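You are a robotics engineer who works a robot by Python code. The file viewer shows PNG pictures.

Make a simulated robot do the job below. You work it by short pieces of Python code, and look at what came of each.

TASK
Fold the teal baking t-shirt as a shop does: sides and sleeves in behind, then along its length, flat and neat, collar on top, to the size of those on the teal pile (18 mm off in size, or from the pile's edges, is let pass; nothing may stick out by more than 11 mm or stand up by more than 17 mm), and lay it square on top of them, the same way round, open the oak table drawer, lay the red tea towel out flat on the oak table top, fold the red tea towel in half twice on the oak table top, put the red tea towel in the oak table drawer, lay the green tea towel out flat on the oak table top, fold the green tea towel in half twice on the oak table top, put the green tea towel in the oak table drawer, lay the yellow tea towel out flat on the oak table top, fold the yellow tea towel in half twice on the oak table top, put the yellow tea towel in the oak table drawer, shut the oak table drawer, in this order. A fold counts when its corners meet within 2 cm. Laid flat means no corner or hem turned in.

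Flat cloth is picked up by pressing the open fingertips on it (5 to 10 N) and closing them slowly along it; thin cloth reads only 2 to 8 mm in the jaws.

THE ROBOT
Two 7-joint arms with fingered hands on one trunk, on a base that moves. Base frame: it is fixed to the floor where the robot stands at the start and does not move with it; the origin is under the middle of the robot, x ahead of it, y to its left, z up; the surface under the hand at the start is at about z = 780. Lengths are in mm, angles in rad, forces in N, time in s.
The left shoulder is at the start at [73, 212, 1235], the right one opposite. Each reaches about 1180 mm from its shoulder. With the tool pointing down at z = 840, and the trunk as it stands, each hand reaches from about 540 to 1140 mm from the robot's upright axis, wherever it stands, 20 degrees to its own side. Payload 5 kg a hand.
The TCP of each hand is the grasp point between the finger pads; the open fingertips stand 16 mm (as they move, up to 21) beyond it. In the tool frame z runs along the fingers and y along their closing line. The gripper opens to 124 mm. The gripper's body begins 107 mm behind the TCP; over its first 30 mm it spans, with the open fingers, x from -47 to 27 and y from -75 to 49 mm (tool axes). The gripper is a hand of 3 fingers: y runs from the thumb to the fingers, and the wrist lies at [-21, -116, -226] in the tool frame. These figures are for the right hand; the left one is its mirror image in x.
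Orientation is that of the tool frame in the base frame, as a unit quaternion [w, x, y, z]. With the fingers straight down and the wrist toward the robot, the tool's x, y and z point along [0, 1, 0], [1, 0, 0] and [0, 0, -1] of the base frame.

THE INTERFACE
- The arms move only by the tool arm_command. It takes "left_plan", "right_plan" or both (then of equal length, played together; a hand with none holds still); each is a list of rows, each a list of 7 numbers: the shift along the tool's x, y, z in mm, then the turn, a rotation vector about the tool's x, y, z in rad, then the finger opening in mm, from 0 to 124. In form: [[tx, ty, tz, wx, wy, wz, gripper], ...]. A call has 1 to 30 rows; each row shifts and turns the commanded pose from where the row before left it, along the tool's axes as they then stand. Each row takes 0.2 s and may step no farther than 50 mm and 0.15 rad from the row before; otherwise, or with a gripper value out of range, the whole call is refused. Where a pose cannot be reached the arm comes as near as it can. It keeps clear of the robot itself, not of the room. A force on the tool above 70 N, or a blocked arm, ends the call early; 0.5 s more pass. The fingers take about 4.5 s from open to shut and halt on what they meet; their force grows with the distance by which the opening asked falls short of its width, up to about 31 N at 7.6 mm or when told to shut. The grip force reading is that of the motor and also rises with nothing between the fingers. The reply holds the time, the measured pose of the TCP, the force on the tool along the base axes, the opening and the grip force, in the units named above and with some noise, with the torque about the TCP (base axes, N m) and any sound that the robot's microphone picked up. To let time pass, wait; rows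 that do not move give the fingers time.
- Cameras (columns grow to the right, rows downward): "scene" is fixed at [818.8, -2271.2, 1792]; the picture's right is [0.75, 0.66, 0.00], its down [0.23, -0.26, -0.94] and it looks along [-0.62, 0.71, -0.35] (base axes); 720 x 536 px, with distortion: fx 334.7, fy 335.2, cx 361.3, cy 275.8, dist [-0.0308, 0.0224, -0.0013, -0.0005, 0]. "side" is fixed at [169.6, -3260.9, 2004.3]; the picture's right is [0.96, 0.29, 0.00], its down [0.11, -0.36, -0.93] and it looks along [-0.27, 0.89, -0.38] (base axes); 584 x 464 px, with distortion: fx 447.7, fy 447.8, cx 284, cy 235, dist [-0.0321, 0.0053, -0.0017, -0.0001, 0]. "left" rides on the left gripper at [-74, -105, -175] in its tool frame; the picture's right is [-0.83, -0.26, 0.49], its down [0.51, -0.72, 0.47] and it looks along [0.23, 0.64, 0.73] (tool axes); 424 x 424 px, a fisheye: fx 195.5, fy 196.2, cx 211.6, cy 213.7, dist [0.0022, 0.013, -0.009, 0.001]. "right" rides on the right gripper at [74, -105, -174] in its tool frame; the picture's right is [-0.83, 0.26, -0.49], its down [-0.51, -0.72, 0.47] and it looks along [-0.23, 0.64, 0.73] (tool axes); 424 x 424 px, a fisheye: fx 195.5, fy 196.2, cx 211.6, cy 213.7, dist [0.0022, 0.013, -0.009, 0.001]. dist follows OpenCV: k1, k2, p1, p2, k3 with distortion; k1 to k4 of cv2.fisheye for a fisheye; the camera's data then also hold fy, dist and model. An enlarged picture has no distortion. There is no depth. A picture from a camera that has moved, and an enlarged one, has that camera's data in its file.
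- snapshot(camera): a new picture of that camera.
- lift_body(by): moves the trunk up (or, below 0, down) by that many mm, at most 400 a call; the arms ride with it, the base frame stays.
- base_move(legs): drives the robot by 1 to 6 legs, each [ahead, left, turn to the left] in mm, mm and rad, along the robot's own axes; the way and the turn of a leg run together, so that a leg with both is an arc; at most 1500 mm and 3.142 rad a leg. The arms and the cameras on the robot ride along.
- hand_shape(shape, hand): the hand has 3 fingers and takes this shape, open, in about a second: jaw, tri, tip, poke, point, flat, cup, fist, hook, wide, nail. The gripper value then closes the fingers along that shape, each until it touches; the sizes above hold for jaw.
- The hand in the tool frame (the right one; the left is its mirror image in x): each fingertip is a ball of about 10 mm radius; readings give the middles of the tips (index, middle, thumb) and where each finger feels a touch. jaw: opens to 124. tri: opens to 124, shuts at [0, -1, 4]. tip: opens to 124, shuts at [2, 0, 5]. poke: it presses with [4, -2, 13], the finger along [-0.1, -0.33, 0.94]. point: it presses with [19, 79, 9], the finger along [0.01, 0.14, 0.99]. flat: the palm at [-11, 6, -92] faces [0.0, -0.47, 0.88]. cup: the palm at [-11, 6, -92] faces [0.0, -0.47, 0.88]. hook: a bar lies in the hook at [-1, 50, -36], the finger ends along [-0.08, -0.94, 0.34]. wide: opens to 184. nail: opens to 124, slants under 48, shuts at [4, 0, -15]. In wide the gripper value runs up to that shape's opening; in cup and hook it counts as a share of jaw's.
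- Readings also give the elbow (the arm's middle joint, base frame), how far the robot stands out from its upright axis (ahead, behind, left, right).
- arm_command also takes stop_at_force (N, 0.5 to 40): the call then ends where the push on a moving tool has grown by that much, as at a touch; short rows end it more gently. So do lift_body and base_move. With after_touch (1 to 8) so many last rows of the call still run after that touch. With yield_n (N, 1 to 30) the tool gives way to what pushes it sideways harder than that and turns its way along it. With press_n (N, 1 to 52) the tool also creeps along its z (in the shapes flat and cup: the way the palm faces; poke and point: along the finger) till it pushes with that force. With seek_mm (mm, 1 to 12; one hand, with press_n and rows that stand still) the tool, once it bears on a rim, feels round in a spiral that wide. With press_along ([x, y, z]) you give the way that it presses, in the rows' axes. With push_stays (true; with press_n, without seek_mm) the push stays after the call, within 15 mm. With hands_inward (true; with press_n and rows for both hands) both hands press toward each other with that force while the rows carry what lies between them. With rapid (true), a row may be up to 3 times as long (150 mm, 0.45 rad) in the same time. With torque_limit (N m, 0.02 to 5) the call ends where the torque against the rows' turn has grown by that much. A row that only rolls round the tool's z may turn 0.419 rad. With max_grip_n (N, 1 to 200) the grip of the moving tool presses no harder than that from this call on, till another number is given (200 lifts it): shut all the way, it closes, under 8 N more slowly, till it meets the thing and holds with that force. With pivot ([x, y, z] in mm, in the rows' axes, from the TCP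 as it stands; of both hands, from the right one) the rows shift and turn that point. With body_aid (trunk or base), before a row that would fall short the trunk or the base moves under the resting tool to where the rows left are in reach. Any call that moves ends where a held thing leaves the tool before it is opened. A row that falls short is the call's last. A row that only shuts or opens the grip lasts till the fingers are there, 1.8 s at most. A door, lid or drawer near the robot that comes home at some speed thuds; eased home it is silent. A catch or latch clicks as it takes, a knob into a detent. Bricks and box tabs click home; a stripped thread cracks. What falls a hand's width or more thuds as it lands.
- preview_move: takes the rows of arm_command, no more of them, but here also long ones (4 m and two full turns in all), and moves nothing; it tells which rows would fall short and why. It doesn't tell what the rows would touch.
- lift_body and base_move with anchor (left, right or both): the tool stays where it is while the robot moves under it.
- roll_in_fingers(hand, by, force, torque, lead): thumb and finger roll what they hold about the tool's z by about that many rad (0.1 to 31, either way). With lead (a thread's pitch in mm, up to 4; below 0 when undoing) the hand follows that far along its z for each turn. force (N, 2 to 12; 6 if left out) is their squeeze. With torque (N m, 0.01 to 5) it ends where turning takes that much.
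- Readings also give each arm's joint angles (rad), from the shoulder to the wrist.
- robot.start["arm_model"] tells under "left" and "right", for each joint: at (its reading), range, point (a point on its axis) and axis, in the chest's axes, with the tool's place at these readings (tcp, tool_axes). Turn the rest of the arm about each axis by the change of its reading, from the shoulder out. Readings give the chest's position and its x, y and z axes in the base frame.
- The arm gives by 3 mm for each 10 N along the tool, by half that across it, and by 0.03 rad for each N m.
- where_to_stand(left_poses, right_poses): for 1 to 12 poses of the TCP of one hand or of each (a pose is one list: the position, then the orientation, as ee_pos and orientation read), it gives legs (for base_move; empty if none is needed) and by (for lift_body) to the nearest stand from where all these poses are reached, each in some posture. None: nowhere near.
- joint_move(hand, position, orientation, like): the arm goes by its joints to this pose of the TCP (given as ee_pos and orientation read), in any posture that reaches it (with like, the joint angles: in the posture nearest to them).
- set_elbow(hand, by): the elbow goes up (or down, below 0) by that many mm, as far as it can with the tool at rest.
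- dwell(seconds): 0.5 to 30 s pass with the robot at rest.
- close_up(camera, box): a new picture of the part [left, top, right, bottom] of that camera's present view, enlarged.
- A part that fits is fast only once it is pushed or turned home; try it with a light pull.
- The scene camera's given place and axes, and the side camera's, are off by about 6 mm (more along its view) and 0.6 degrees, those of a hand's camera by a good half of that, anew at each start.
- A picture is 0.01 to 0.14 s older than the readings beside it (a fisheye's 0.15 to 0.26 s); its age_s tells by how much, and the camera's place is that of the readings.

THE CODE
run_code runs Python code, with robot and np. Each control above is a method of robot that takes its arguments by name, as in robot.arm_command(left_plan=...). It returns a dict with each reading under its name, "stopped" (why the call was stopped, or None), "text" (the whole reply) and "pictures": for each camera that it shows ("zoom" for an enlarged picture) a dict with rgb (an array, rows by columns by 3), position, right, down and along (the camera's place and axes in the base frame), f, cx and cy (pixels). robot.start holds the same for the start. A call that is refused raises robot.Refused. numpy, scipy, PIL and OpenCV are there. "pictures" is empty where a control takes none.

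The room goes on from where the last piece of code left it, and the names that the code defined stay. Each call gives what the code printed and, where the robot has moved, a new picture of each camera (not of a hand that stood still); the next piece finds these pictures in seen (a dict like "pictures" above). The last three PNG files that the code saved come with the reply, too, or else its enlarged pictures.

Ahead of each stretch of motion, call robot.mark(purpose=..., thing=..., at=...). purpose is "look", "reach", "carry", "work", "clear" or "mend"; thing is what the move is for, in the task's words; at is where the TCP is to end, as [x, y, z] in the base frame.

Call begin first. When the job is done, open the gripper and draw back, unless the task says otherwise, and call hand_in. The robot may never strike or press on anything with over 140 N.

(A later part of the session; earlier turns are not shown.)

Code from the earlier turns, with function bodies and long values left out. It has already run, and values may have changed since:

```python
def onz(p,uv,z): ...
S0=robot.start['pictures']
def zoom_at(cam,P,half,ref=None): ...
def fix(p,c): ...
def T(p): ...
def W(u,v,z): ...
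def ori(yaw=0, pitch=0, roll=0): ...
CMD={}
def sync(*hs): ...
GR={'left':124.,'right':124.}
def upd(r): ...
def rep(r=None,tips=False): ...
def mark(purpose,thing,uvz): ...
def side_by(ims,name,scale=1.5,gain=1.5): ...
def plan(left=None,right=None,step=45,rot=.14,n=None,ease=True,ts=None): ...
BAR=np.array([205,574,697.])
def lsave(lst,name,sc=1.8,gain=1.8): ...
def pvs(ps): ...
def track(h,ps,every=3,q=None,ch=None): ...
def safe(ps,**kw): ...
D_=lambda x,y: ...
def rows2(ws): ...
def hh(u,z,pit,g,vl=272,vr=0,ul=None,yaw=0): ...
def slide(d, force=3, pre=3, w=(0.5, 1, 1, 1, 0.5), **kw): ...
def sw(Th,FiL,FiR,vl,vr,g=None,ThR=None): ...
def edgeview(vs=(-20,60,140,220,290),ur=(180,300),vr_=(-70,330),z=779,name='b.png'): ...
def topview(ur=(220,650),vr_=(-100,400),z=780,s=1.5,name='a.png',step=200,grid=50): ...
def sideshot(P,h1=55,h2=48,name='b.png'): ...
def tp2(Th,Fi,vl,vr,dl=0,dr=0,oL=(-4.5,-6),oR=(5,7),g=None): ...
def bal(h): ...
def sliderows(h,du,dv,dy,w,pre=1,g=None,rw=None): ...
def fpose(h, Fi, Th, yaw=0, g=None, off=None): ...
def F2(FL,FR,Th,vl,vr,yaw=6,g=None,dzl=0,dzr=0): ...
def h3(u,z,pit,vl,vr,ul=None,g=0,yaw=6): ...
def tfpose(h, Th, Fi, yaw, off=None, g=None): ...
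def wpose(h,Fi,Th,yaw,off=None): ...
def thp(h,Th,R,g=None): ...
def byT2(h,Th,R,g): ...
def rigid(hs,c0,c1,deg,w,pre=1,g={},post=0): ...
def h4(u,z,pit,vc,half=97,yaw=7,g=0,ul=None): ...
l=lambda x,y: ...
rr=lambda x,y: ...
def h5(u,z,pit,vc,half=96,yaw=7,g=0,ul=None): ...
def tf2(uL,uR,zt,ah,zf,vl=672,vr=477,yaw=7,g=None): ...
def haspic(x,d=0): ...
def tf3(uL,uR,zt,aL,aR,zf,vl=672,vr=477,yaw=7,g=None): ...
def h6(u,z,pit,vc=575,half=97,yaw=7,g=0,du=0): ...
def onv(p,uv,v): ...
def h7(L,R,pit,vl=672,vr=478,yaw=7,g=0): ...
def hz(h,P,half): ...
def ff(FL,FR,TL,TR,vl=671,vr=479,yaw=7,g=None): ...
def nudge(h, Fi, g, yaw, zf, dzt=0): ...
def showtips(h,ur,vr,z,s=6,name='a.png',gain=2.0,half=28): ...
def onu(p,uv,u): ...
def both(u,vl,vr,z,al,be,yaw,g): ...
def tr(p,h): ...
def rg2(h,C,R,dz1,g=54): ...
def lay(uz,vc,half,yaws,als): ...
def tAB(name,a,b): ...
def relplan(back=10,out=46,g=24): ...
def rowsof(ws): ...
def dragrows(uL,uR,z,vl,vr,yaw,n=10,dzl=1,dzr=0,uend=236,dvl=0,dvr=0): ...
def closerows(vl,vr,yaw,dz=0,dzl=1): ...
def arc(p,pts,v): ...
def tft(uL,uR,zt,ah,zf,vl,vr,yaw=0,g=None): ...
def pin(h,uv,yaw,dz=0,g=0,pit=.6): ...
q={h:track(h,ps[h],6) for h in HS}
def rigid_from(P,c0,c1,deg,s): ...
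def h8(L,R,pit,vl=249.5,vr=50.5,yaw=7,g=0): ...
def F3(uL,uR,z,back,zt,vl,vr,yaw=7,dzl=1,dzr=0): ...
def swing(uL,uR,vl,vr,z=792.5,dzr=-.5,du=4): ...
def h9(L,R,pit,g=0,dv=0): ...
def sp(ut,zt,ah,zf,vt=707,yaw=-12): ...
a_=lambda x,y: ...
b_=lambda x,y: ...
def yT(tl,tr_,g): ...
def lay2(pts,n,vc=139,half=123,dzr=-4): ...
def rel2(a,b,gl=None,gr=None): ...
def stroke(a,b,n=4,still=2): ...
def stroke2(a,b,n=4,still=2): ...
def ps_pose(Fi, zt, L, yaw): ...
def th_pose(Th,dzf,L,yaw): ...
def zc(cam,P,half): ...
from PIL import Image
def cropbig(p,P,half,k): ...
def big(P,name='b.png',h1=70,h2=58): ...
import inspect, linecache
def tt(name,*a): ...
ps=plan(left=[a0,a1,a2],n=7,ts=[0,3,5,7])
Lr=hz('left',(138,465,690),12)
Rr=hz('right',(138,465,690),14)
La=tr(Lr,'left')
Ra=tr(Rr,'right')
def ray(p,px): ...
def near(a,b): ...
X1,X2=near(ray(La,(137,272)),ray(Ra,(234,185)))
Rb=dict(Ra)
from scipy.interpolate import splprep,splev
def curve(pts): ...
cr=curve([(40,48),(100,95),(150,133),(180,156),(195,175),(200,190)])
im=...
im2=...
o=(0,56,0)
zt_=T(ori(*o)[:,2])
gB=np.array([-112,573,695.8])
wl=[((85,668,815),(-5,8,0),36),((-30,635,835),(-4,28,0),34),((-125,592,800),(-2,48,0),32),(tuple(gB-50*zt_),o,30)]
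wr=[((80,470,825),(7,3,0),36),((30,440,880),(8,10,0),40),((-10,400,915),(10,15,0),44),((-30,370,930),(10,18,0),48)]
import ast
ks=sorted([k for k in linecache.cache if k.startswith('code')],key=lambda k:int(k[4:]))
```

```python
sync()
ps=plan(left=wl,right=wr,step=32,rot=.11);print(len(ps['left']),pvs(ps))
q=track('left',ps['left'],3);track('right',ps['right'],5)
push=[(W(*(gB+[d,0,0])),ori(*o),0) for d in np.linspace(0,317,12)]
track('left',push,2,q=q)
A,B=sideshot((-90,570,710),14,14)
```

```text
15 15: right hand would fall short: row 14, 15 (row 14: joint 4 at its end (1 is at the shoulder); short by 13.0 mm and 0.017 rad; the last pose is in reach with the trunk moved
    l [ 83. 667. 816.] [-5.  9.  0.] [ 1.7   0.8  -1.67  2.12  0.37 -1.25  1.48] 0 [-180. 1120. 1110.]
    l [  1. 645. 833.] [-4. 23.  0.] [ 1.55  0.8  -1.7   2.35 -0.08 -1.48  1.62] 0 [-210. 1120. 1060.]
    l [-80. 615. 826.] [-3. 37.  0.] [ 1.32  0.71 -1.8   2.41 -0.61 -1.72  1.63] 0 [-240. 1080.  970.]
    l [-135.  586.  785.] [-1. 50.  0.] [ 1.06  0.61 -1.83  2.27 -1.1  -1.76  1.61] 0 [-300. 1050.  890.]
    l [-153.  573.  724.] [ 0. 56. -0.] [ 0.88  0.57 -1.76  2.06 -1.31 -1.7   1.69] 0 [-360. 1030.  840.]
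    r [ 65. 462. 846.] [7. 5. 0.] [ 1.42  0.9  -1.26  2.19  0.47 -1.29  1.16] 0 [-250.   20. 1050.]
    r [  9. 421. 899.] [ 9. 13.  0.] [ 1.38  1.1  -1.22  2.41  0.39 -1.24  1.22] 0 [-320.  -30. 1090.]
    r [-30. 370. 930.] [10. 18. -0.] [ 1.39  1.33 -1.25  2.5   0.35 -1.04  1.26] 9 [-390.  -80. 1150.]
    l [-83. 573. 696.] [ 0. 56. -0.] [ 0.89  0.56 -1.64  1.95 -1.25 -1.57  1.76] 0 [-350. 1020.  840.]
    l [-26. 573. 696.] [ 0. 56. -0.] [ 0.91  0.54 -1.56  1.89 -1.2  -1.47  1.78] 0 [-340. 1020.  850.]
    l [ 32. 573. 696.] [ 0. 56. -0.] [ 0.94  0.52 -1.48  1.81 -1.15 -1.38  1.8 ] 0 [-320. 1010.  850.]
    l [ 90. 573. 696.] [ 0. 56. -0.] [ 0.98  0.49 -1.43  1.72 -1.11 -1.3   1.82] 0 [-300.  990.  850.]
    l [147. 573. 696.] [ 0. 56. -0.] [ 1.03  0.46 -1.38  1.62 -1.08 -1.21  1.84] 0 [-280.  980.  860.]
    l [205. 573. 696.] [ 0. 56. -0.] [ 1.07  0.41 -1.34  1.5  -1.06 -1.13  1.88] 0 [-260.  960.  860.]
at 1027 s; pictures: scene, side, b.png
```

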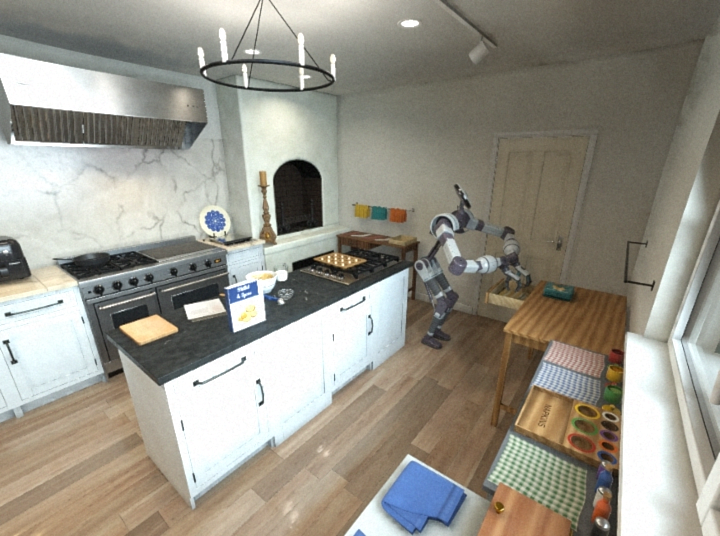

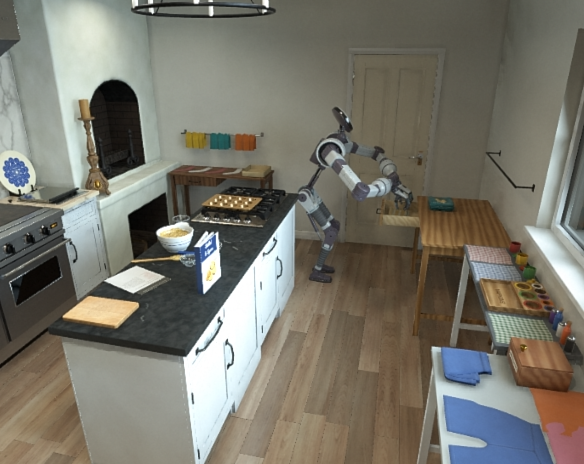

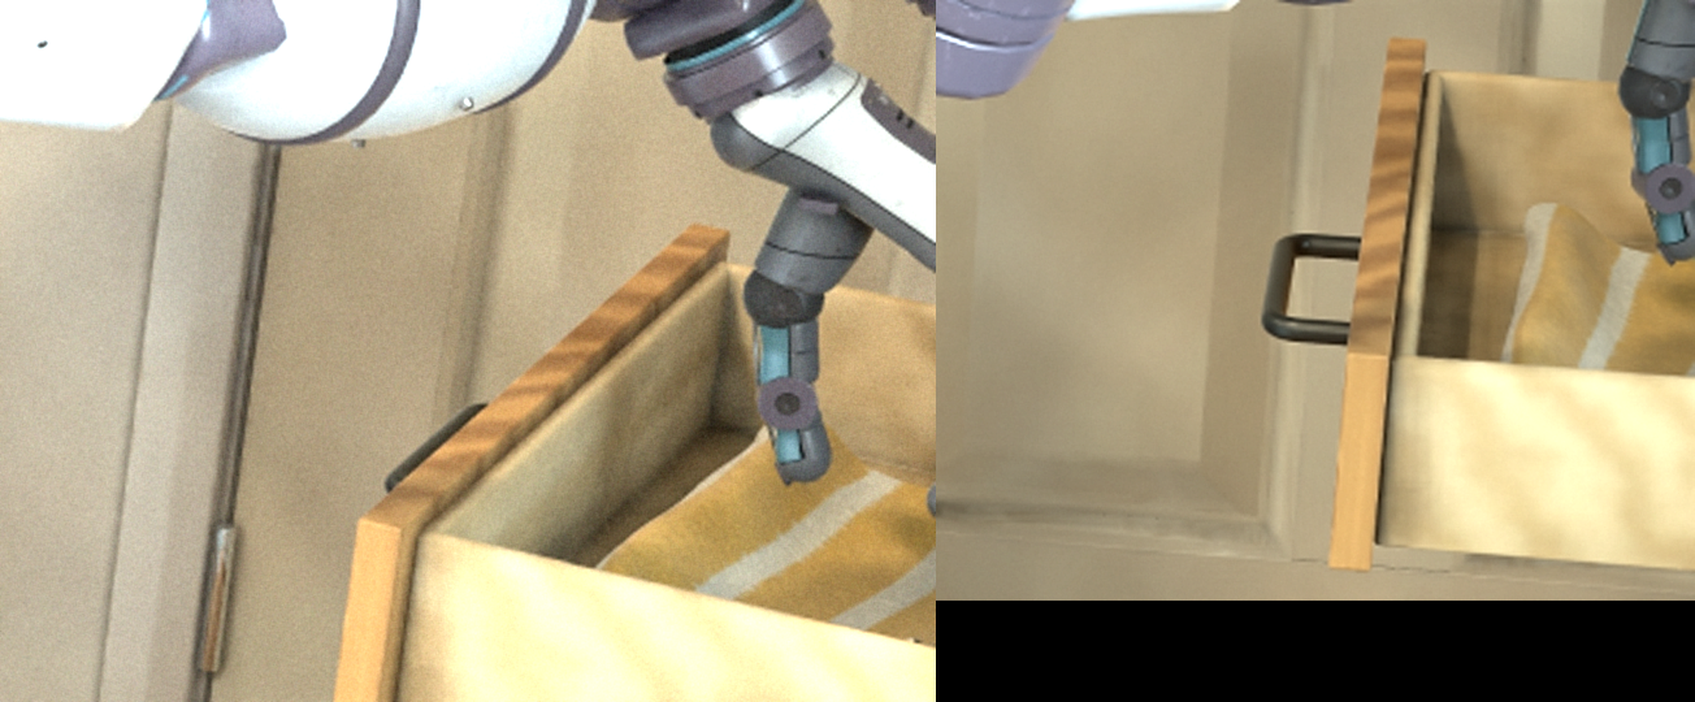

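```python
print('bar',onv(B,((1280-936)/1.3,285/1.3),572).round(1))
wr=[((85,470,815),(7,3,0),37),((55,450,855),(8,8,0),38),((30,428,882),(9,12,0),40),((20,415,895),(10,14,0),42)]
ps=plan(left=wl,right=wr,step=32,rot=.11)
mark('reach','oak table drawer',tuple(gB))
r=safe(ps);rep(r,True)
A,B=sideshot((-60,570,720),22,20)
Rl=hz('right',(140,695,682),14);Rr=hz('right',(135,460,690),14)
lsave([Rl,Rr],'a.png',1.8,2.0)
Lh=hz('left',(-112,573,697),45);Rh=hz('right',(60,580,697),80)
lsave([Lh,Rh],'c.png',1.8,1.8)
```

```text
bar [-112.4  572.   699.4]
15: every row is in reach
left [-154.1  573.2  725.7] [ 0.  55.7 -0.1] open 29.3 gf 0.1 F [-0.1 -0.2 -0.2] q [ 0.89  0.57 -1.77  2.08 -1.3  -1.71  1.69] dcmd [-0.6  0.2  1.9]
    tips [[-8.8, 24.7, 4.9], [16.9, 25.0, 5.0], [0.1, -25.8, 4.3]] [[-136.1, 564.4, 743.3], [-135.8, 590.1, 743.5], [-165.1, 573.3, 702.0]]
right [ 20.3 415.5 894.6] [ 9.5 14.2  0.3] open 39.5 gf 0.1 F [-0.  -0.6  0.3] q [ 1.36  1.11 -1.21  2.39  0.35 -1.19  1.21] dcmd [ 0.3  0.5 -0.4]
    tips [[9.2, 29.8, 5.2], [-16.5, 29.3, 5.2], [-0.6, -31.0, 4.9]] [[48.6, 429.6, 896.9], [52.3, 404.2, 896.6], [-8.0, 410.2, 882.3]]
t: 1030.1 | left joints allow a turn about the tool's z of: [3.665, -2.094] | right joints allow a turn about the tool's z of: [1.571, -4.363] | trunk travel left (down, up): [-428.0, 136.0] | robot x, y, heading: [-626.6, 551.4, 0.065] | stands out: [680.0, 260.0, 520.0, 710.0] | chest position: [-570.2, 555.3, 1242.8] | stops so far: 1
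at 1030 s; pictures: scene, right, left, side, b.png, a.png, c.png
```

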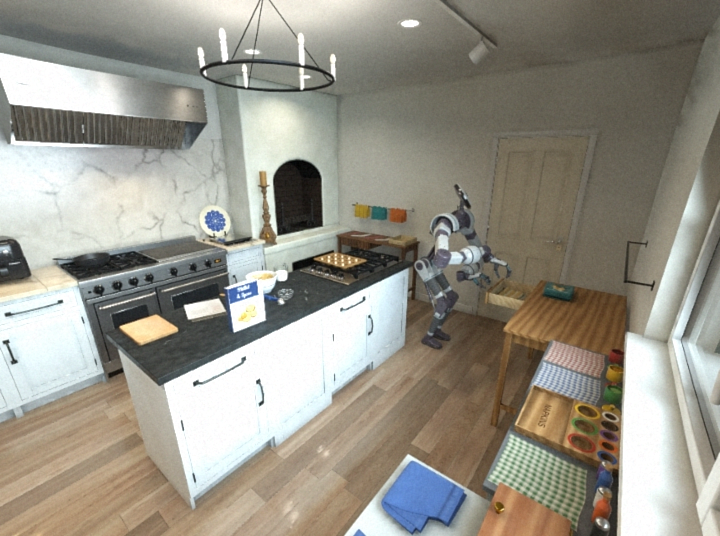

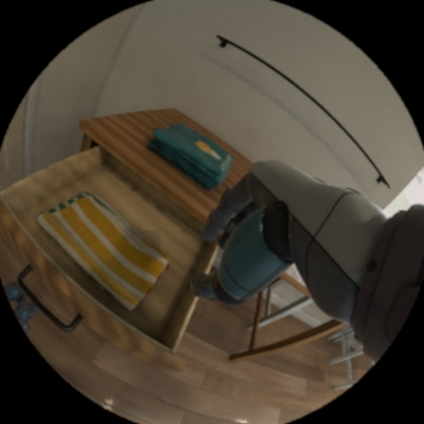

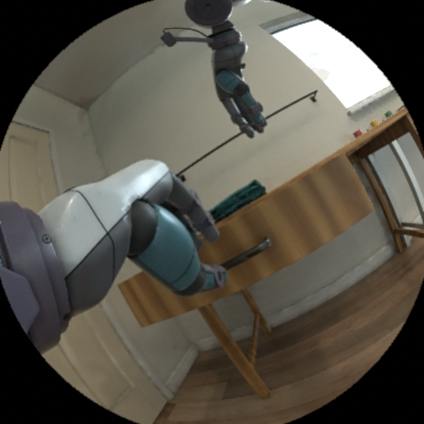

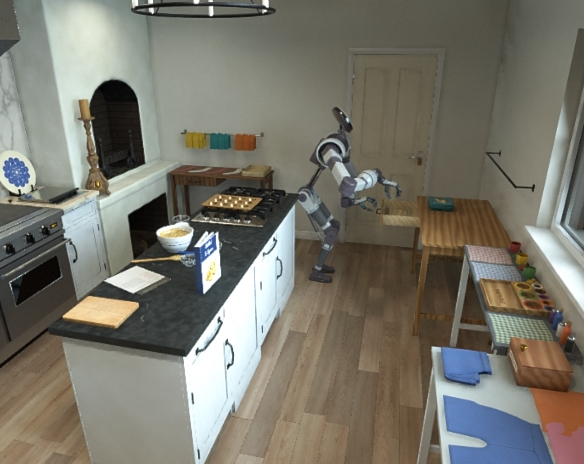

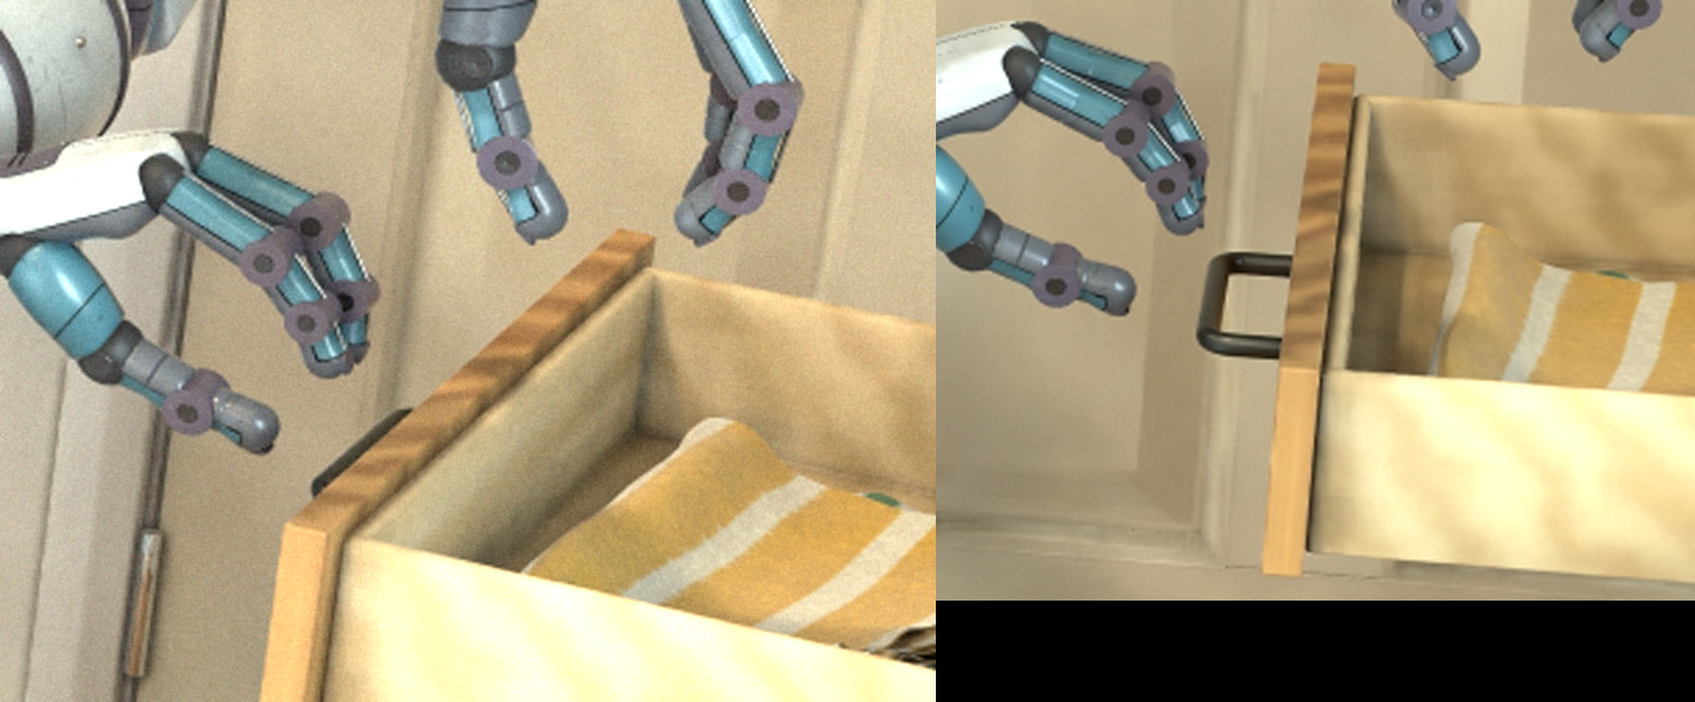

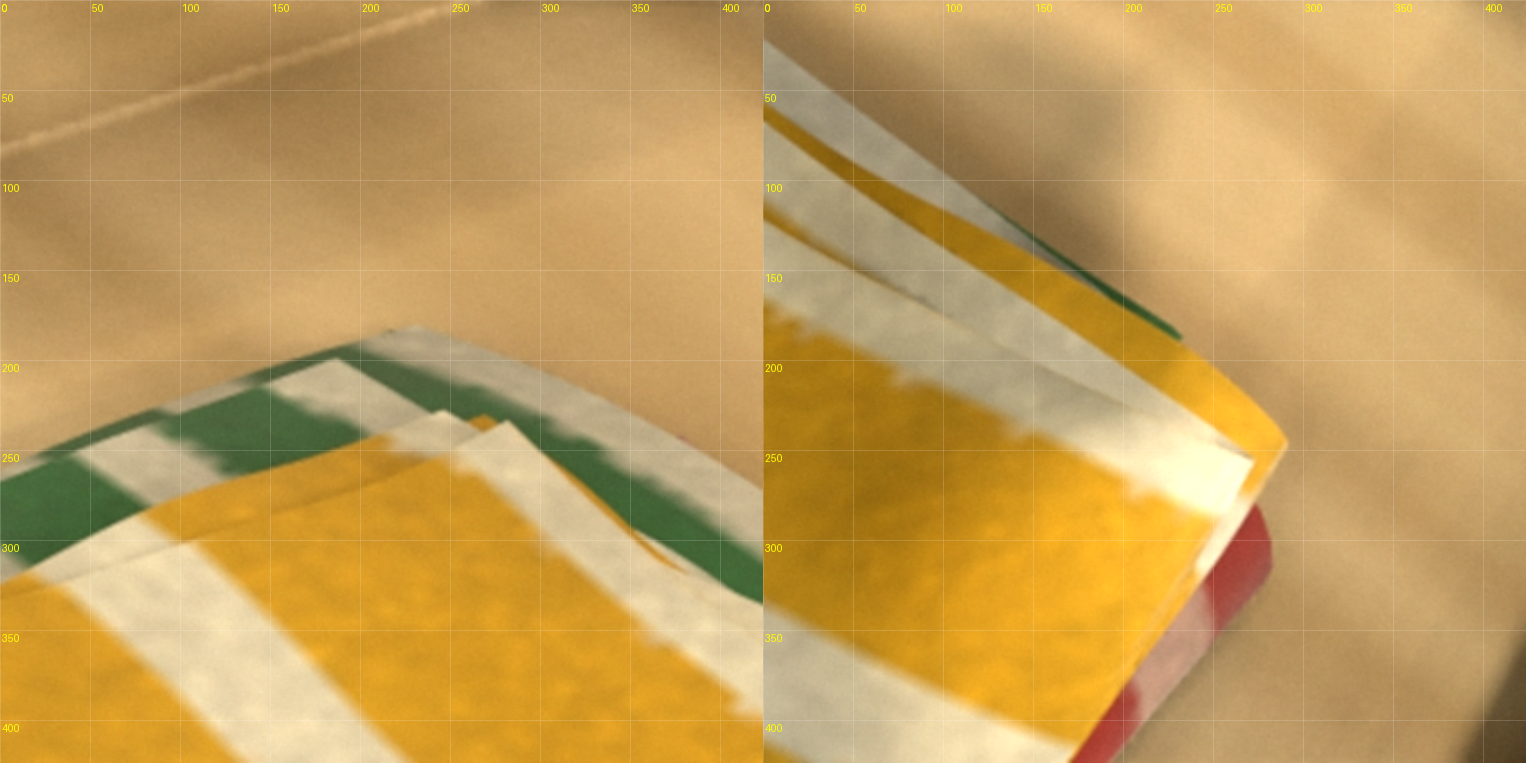

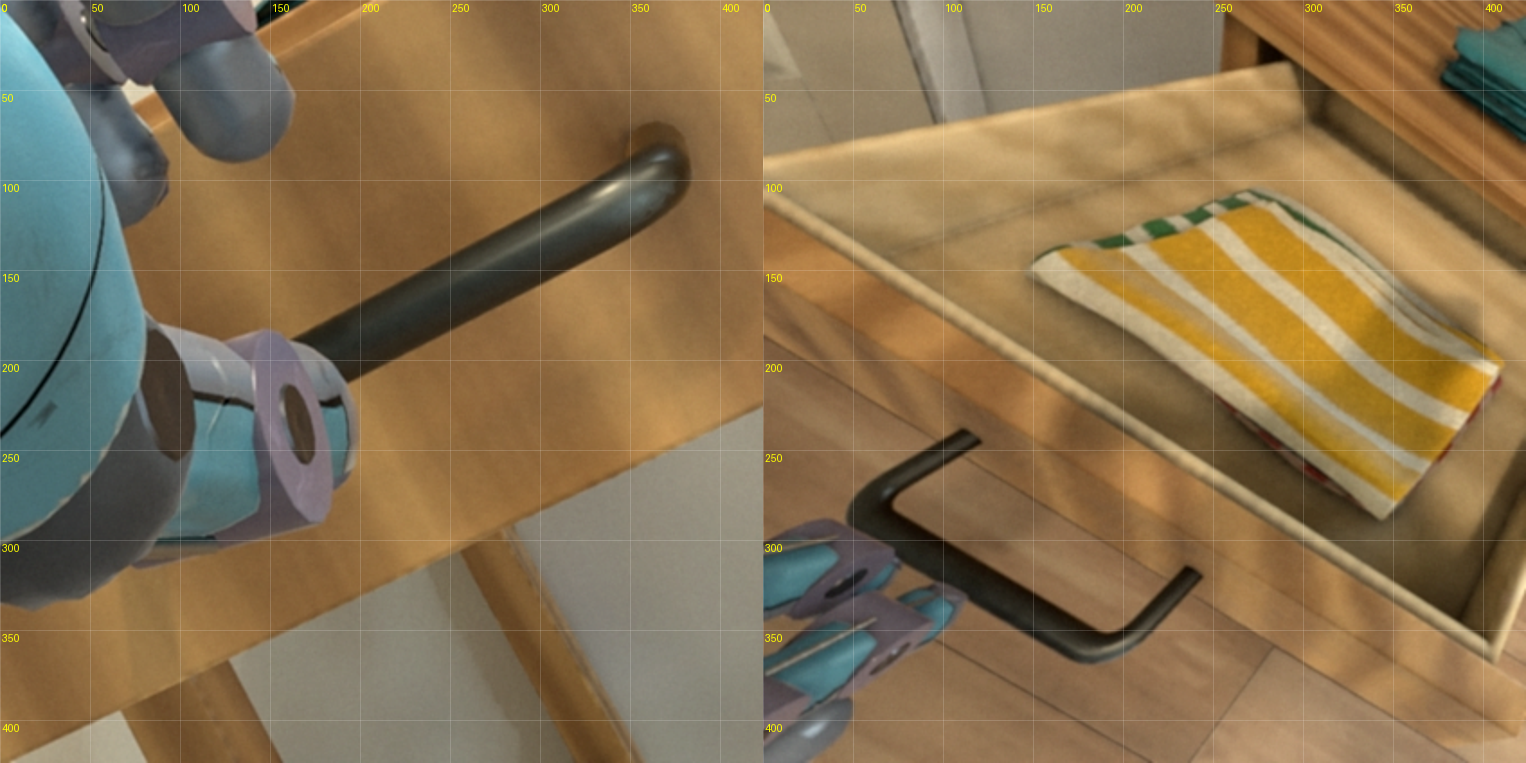

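```python
Rt=tr(Rl,'right');Rrt=tr(Rr,'right')
P=lambda c,p,z:T(onz(c,p,z))
g=[P(Rt,(187,199),676),P(Rt,(229,180),674),P(Rt,(216,183),671)];y=[P(Rt,(282,233),686),P(Rt,(246,227),684),P(Rt,(269,230),681)]
print('green',np.round(g,1),[round(np.linalg.norm(g[0]-x),1) for x in g[1:]]);print('yellow',np.round(y,1),[round(np.linalg.norm(y[0]-x),1) for x in y[1:]])
print('yellow right',P(Rrt,(272,255),706).round(1),P(Rrt,(291,245),700).round(1))
tAB('fold peak',(718,418),(1470,222))
print('tips seen',onv(B,((1108-936)/1.3,287/1.3),570).round(1),onv(B,((1183-936)/1.3,212/1.3),561).round(1),'bar',onv(B,((1214-936)/1.3,302/1.3),572).round(1))
A2=fix(zoom_at('scene',W(175,620,680),5,S0['scene']),'scene');B2=fix(zoom_at('side',W(150,680,680),5,S0['side']),'side')
A3=zoom_at('scene',W(165,640,680),9,S0['scene']);B3=zoom_at('side',W(150,680,680),9,S0['side'])
side_by([A3,B3],'b.png',1.3,2.4)
```

```text
green [[142.5 705.1 676. ]
 [156.4 706.7 674. ]
 [155.6 709.5 671. ]] [np.float64(14.1), np.float64(14.7)]
yellow [[142.8 679.1 686. ]
 [139.6 686.  684. ]
 [145.2 684.5 681. ]] [np.float64(7.9), np.float64(7.7)]
yellow right [120.  442.1 706. ] [130.3 439.1 700. ]
fold peak [  1.2 698.4 705.8] [0.2, 0.2]
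tips seen [-161.7  570.   703.4] [-129.7  561.   745.9] bar [-112.6  572.   699.2]
at 1030 s; pictures: b.png
```

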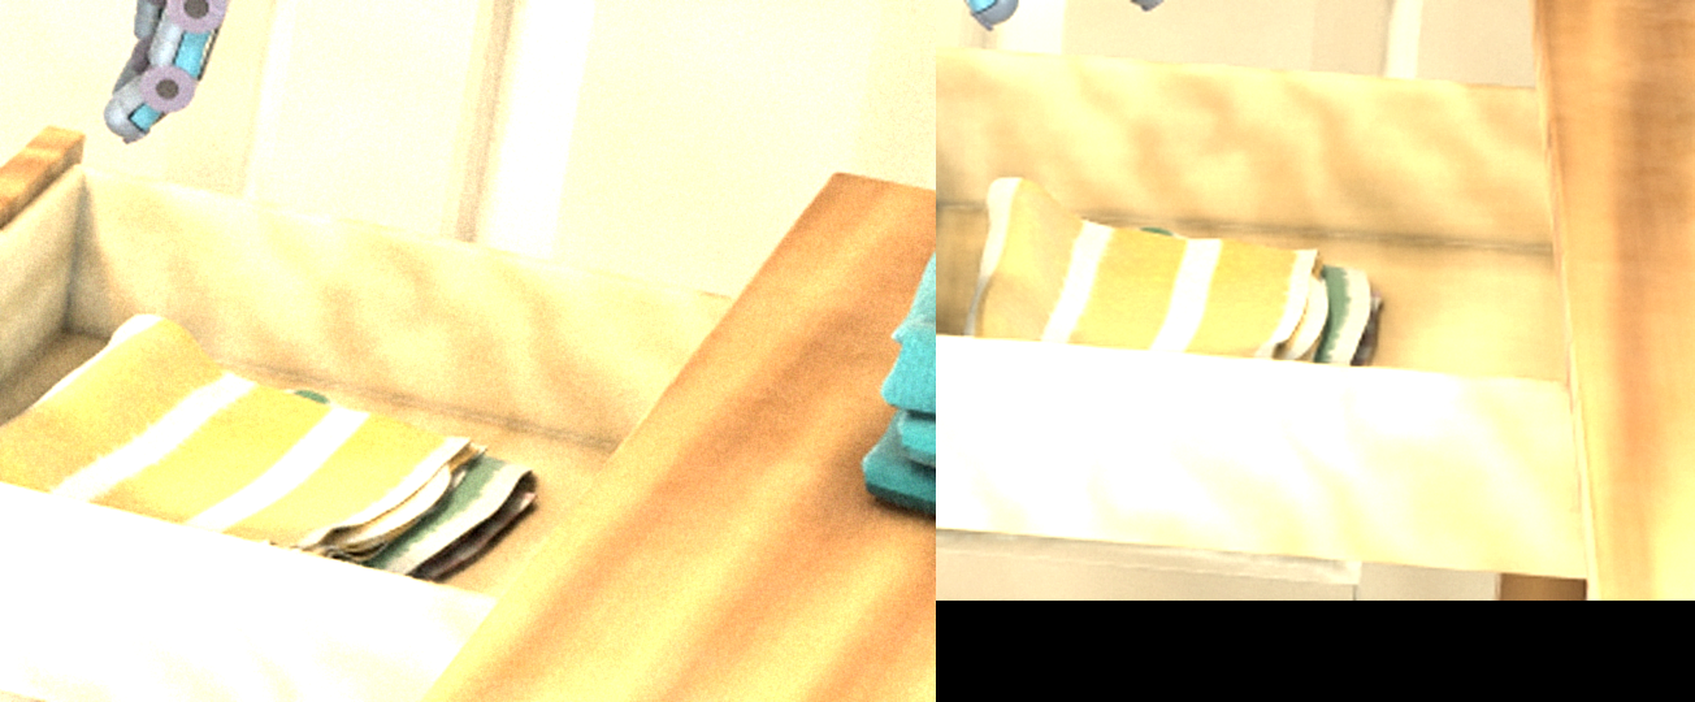

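```python
gB=np.array([-114,573,695.8])
mark('reach','oak table drawer',tuple(gB))
r=safe(plan(left=[(tuple(gB),o,26)],n=5));rep(r,True)
r=upd(robot.arm_command(left_plan=[[0,0,0,0,0,0,0.]]*2,max_grip_n=25));GR['left']=0;rep(r,True)
print(bal('left'))
A,B=sideshot((-90,570,710),16,14)
```

```text
5: every row is in reach
left [-114.5  573.   697.4] [ 0.  55.7 -0.1] open 25.4 gf 0.2 F [-0.2 -0.3 -0.6] q [ 0.92  0.56 -1.74  1.98 -1.25 -1.66  1.76] dcmd [-0.5 -0.   1.6]
    tips [[-8.4, 22.9, 4.6], [15.2, 23.1, 4.7], [0.0, -24.4, 4.0]] [[-97.8, 564.6, 713.7], [-97.6, 588.2, 713.8], [-125.0, 573.0, 675.0]]
right [ 20.2 415.5 894.4] [ 9.5 14.1  0.2] open 39.5 gf 0.1 F [ 0.1 -0.6  0.3] q [ 1.36  1.11 -1.21  2.39  0.36 -1.19  1.21] dcmd [ 0.2  0.5 -0.6]
    tips [[9.2, 29.8, 5.2], [-16.5, 29.3, 5.2], [-0.6, -31.0, 4.9]] [[48.5, 429.6, 896.6], [52.2, 404.2, 896.4], [-8.2, 410.2, 882.1]]
t: 1031.5 | left joints allow a turn about the tool's z of: [3.665, -2.094] | trunk travel left (down, up): [-428.0, 136.0] | robot x, y, heading: [-626.6, 551.4, 0.065] | stands out: [680.0, 260.0, 510.0, 710.0] | chest position: [-570.0, 555.4, 1242.4] | stops so far: 1
left [-113.   573.7  695.2] [ 0.1 55.7 -0.2] open 0.0 gf 24.6 F [ 2.9 -0.1 -0.4] q [ 0.92  0.56 -1.74  1.98 -1.25 -1.66  1.76] dcmd [ 1.   0.7 -0.6]
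    tips [[-10.2, 6.6, 4.8], [14.6, 7.1, 5.5], [0.7, -11.9, 3.4]] [[-105.3, 563.5, 698.0], [-104.4, 588.3, 697.9], [-116.8, 574.4, 683.5]]
right [ 20.5 415.5 894.2] [ 9.5 14.   0.3] open 39.5 gf 0.1 F [ 0.2 -0.5  0.2] q [ 1.36  1.11 -1.21  2.39  0.36 -1.19  1.21] dcmd [ 0.5  0.5 -0.8]
    tips [[9.2, 29.8, 5.2], [-16.5, 29.3, 5.2], [-0.6, -31.0, 4.9]] [[48.8, 429.6, 896.4], [52.5, 404.1, 896.2], [-7.9, 410.2, 881.9]]
t: 1033.2 | left_mean force: [0.73, -0.43, -0.36] | left_touch: [[-10.5, 3.8, -3.1], [14.6, 3.0, -2.1], [-1.0, -6.5, -4.0]] | right_mean force: [0.14, -0.53, 0.3] | left joints allow a turn about the tool's z of: [3.665, -2.094] | trunk travel left (down, up): [-428.0, 136.0] | robot x, y, heading: [-626.6, 551.4, 0.065] | stands out: [680.0, 260.0, 510.0, 710.0] | chest position: [-569.2, 555.2, 1242.4] | stops so far: 1
(array([-0.076,  0.109, -0.177]), array([-0.1,  1.3,  2.6]), [[-10.5, 3.8, -3.1], [14.6, 3.0, -2.1], [-1.0, -6.5, -4.0]])
at 1033 s; pictures: scene, left, side, b.png
```

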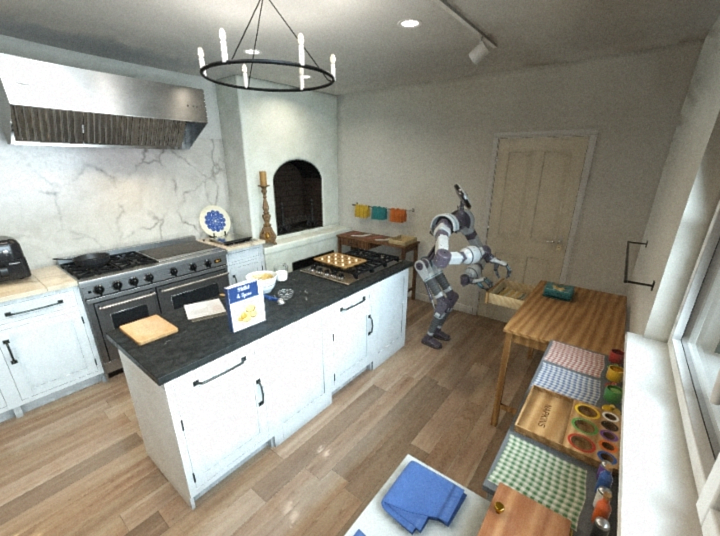

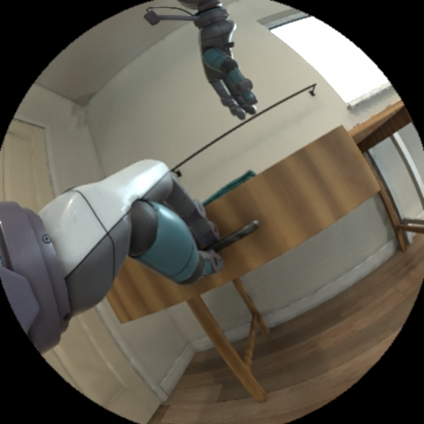

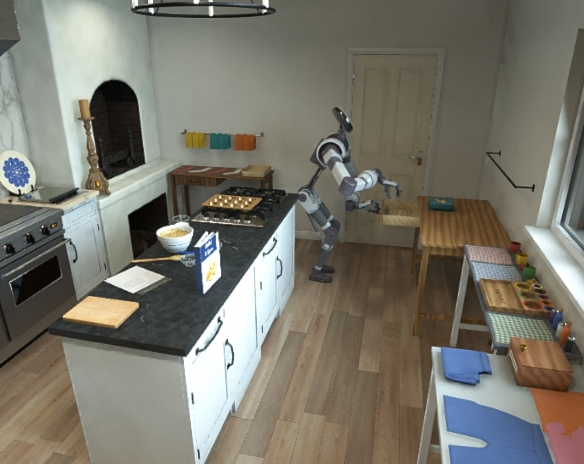

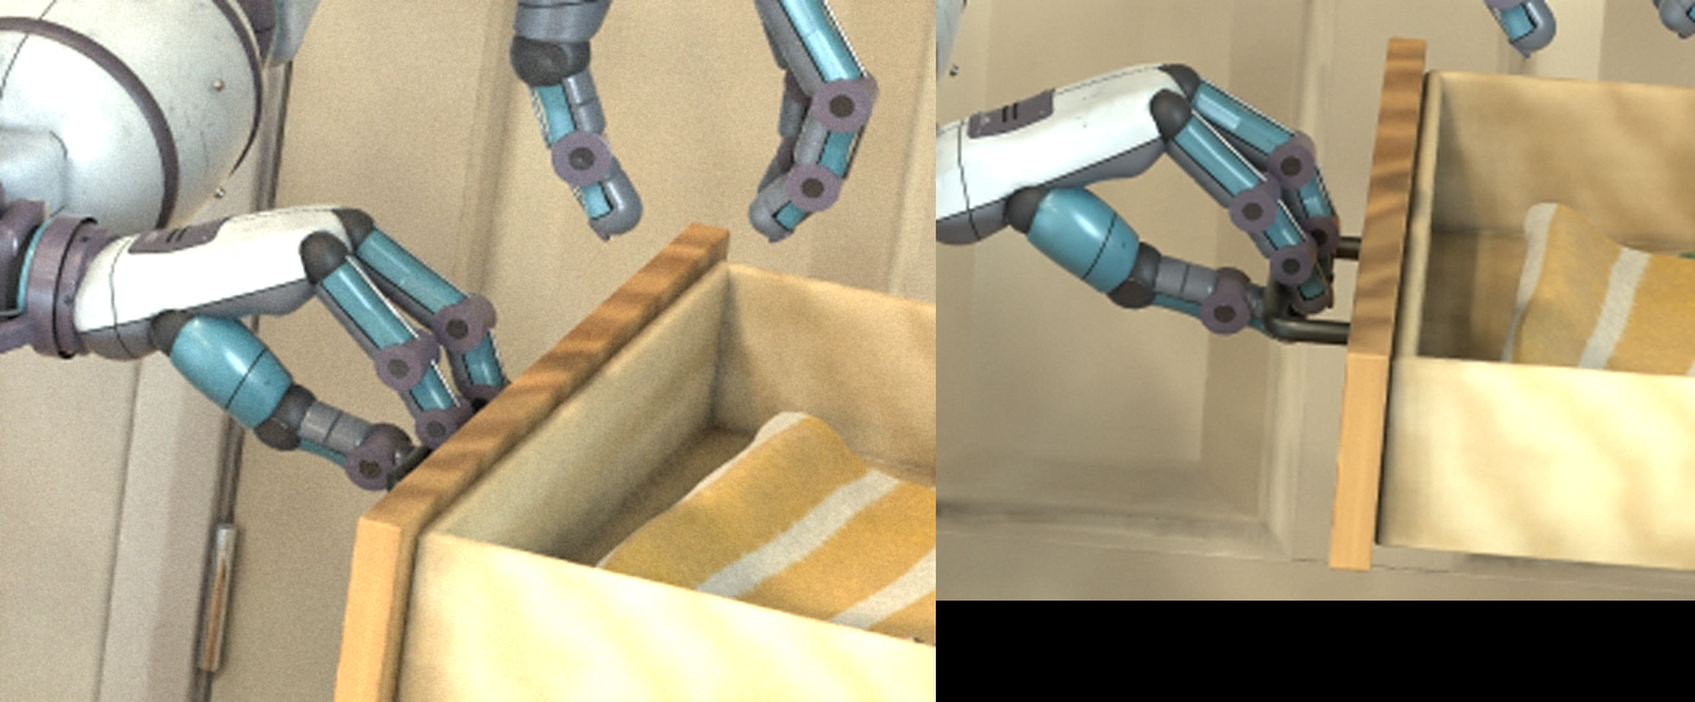

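```python
sync('left');p0=T(CMD['left'][0])
mark('work','oak table drawer',(204,p0[1],p0[2]))
w=np.r_[.25,.5,.75,np.ones(11),.8,.6,.4,.25];s=np.cumsum(w)/w.sum()
ps={'left':[(W(p0[0]+x*(180-p0[0]),p0[1],p0[2]),CMD['left'][1],0) for x in s]}
r=safe(ps,yield_n=6);rep(r,True)
A,B=sideshot((190,520,720),26,22)
```

```text
18: every row is in reach
left [175.7 572.6 685. ] [-0.4 53.9  0.3] open 0.0 gf 24.9 F [-5.9 -0.4 -0.3] q [ 1.11  0.44 -1.44  1.56 -0.99 -1.2   1.87] dcmd [0. 0. 0.]
    tips [[-10.5, 2.4, 3.1], [15.4, 2.9, 0.9], [1.1, -7.3, 2.0]] [[179.6, 562.1, 685.1], [178.2, 588.0, 686.9], [173.0, 573.7, 677.9]]
right [ 19.9 415.2 894.3] [ 9.5 14.1  0.2] open 39.5 gf 0.0 F [ 0.2 -0.5  0.3] q [ 1.36  1.11 -1.21  2.39  0.35 -1.19  1.21] dcmd [-0.1  0.2 -0.7]
    tips [[9.2, 29.8, 5.2], [-16.5, 29.3, 5.2], [-0.6, -31.0, 4.9]] [[48.1, 429.3, 896.5], [51.9, 403.9, 896.3], [-8.5, 409.9, 882.0]]
t: 1037.2 | left_touch: [-, [15.7, 28.3, 0.6], [-0.1, -7.4, -21.3]] | left joints allow a turn about the tool's z of: [2.269, -1.92] | trunk travel left (down, up): [-428.0, 136.0] | robot x, y, heading: [-626.6, 551.4, 0.065] | stands out: [800.0, 260.0, 460.0, 710.0] | chest position: [-570.2, 555.0, 1242.5] | stops so far: 1
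at 1037 s; pictures: scene, left, side, b.png
```

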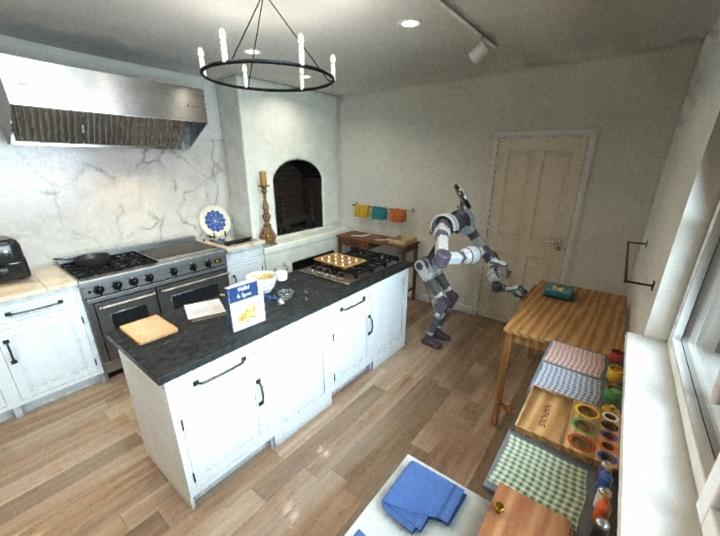

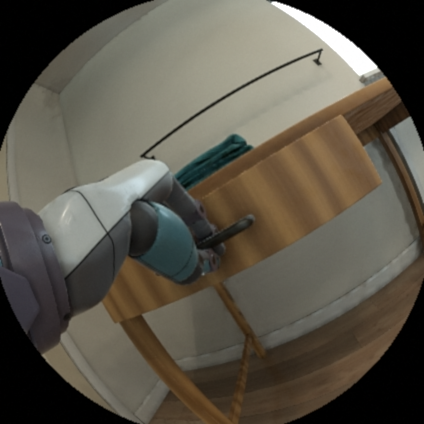

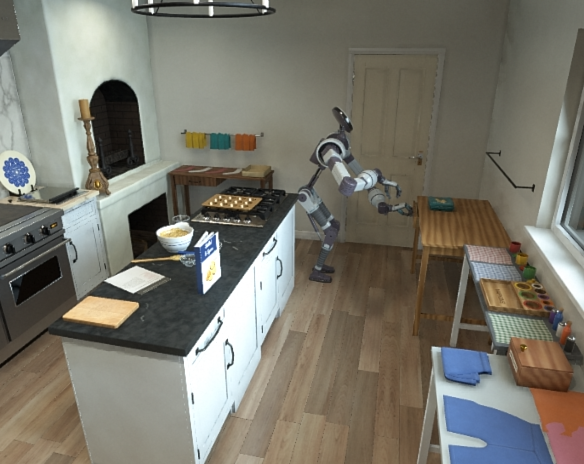

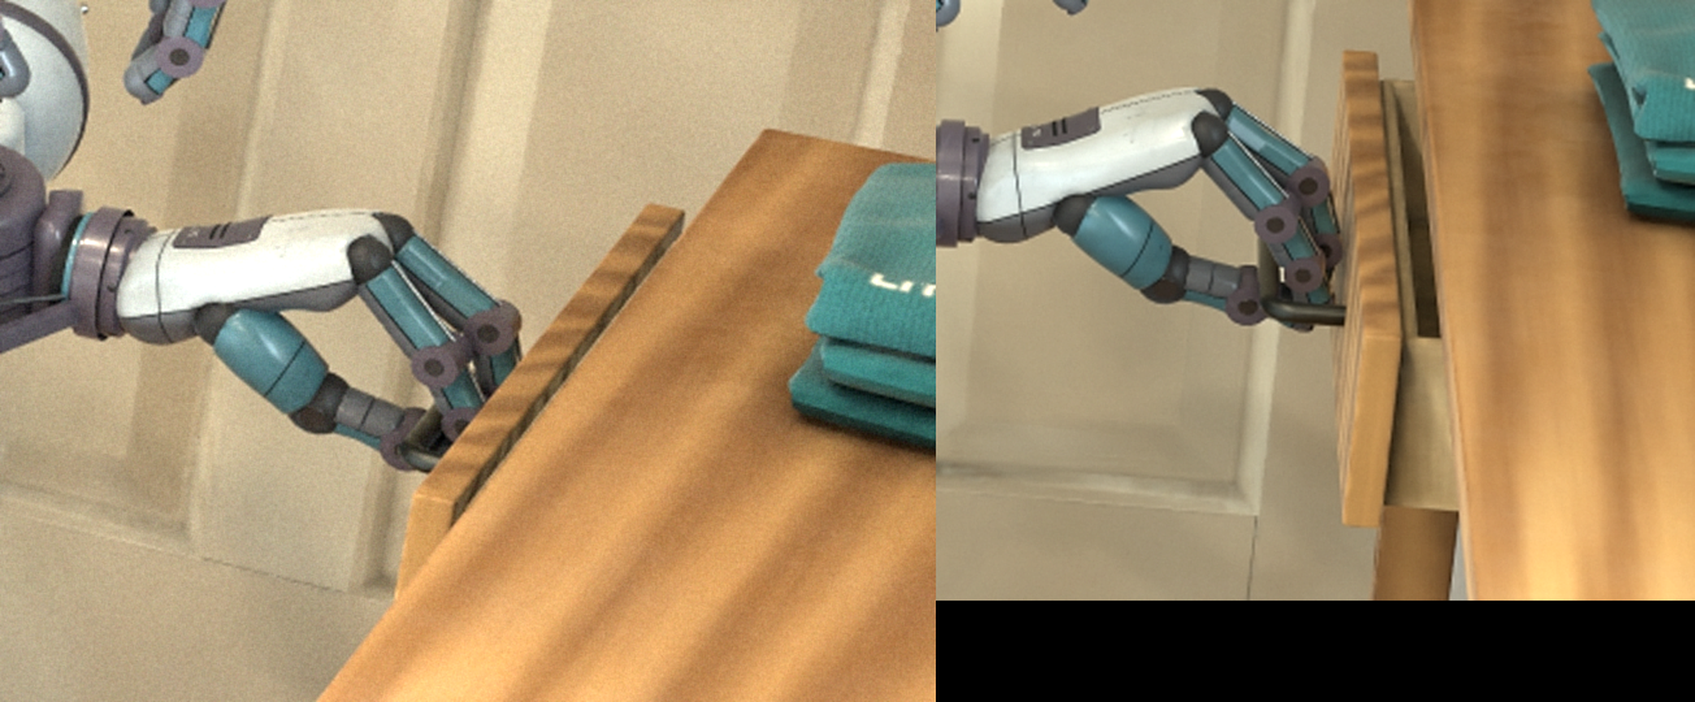

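```python
f=lambda p,v:onv(B,((p[0]-936)/1.3,p[1]/1.3),v).round(1)
print('PIP mid',f((1308,186),585),'front',f((1329,186),585),'top',f((1308,166),585),'MCP',f((1213,105),580),'DIP',f((1322,248),585))
print('panel right top front',f((1368,337),355),'back',f((1401,337),355),'bar',f((1268,290),540),'table edge',T(onz(B,((1440-936)/1.3,310/1.3),778)).round(1))
```

```text
PIP mid [177.9 585.  742.3] front [188.1 585.  743.1] top [176.8 585.  752.9] MCP [127.  580.  783.4] DIP [188.1 585.  709.7]
panel right top front [201.6 355.  743.9] back [216.8 355.  745.2] bar [161.8 540.  700.4] table edge [229.7 303.5 778. ]
at 1037 s; pictures: none, as the robot has not moved
```

```python
sync('left');p0=T(CMD['left'][0])
mark('work','oak table drawer',(p0[0]+44,p0[1],p0[2]))
ds=np.cumsum([5]*7+[3.5,3,2.5,2.5,2.5,2.5,2.5,2.5,2.5])
ps={'left':[(W(p0[0]+d,p0[1],p0[2]),CMD['left'][1],0) for d in ds]}
r=safe(ps,stop_at_force=8);rep(r,True)
A,B=sideshot((215,520,720),26,22)
Lh=hz('left',(243,400,720),50);Rh=hz('right',(243,400,740),40)
lsave([Lh,Rh],'c.png',1.8,1.8)
```

```text
16: every row is in reach
STOPPED stopped in row 14 (left hand): the force on the tool changed by as much as was asked; the commanded pose now lies on the row's line, as far along as the tool got
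left [220.2 572.  683.9] [-0.4 53.9  0.3] open 0.0 gf 24.9 F [-4.   0.4 -0.5] q [ 1.14  0.4  -1.41  1.45 -0.98 -1.14  1.9 ] dcmd [0. 0. 0.]
    tips [[-10.3, 3.4, 3.1], [15.4, 2.9, 0.9], [1.1, -7.3, 2.0]] [[224.7, 561.7, 684.8], [222.7, 587.4, 685.8], [217.5, 573.1, 676.8]]
right [ 20.1 415.2 894.4] [ 9.5 14.1  0.2] open 39.5 gf 0.1 F [-0.  -0.6  0.3] q [ 1.36  1.11 -1.21  2.39  0.36 -1.19  1.21] dcmd [ 0.1  0.2 -0.6]
    tips [[9.2, 29.8, 5.2], [-16.5, 29.3, 5.2], [-0.6, -31.0, 4.9]] [[48.3, 429.3, 896.6], [52.1, 403.9, 896.4], [-8.3, 409.9, 882.1]]
t: 1040.4 | left_touch: [-, [15.3, 28.0, 1.7], [-0.1, -7.0, -21.6]] | left joints allow a turn about the tool's z of: [2.269, -1.92] | trunk travel left (down, up): [-427.0, 136.0] | robot x, y, heading: [-626.5, 551.4, 0.065] | stands out: [840.0, 260.0, 450.0, 710.0] | chest position: [-570.0, 555.2, 1242.3] | heard: thud | stops so far: 1 | stopped in row 14 (left hand): the force on the tool changed by as much as was asked; the commanded pose now lies on the row's line, as far along as the tool got
at 1040 s; pictures: scene, left, side, b.png, c.png
```

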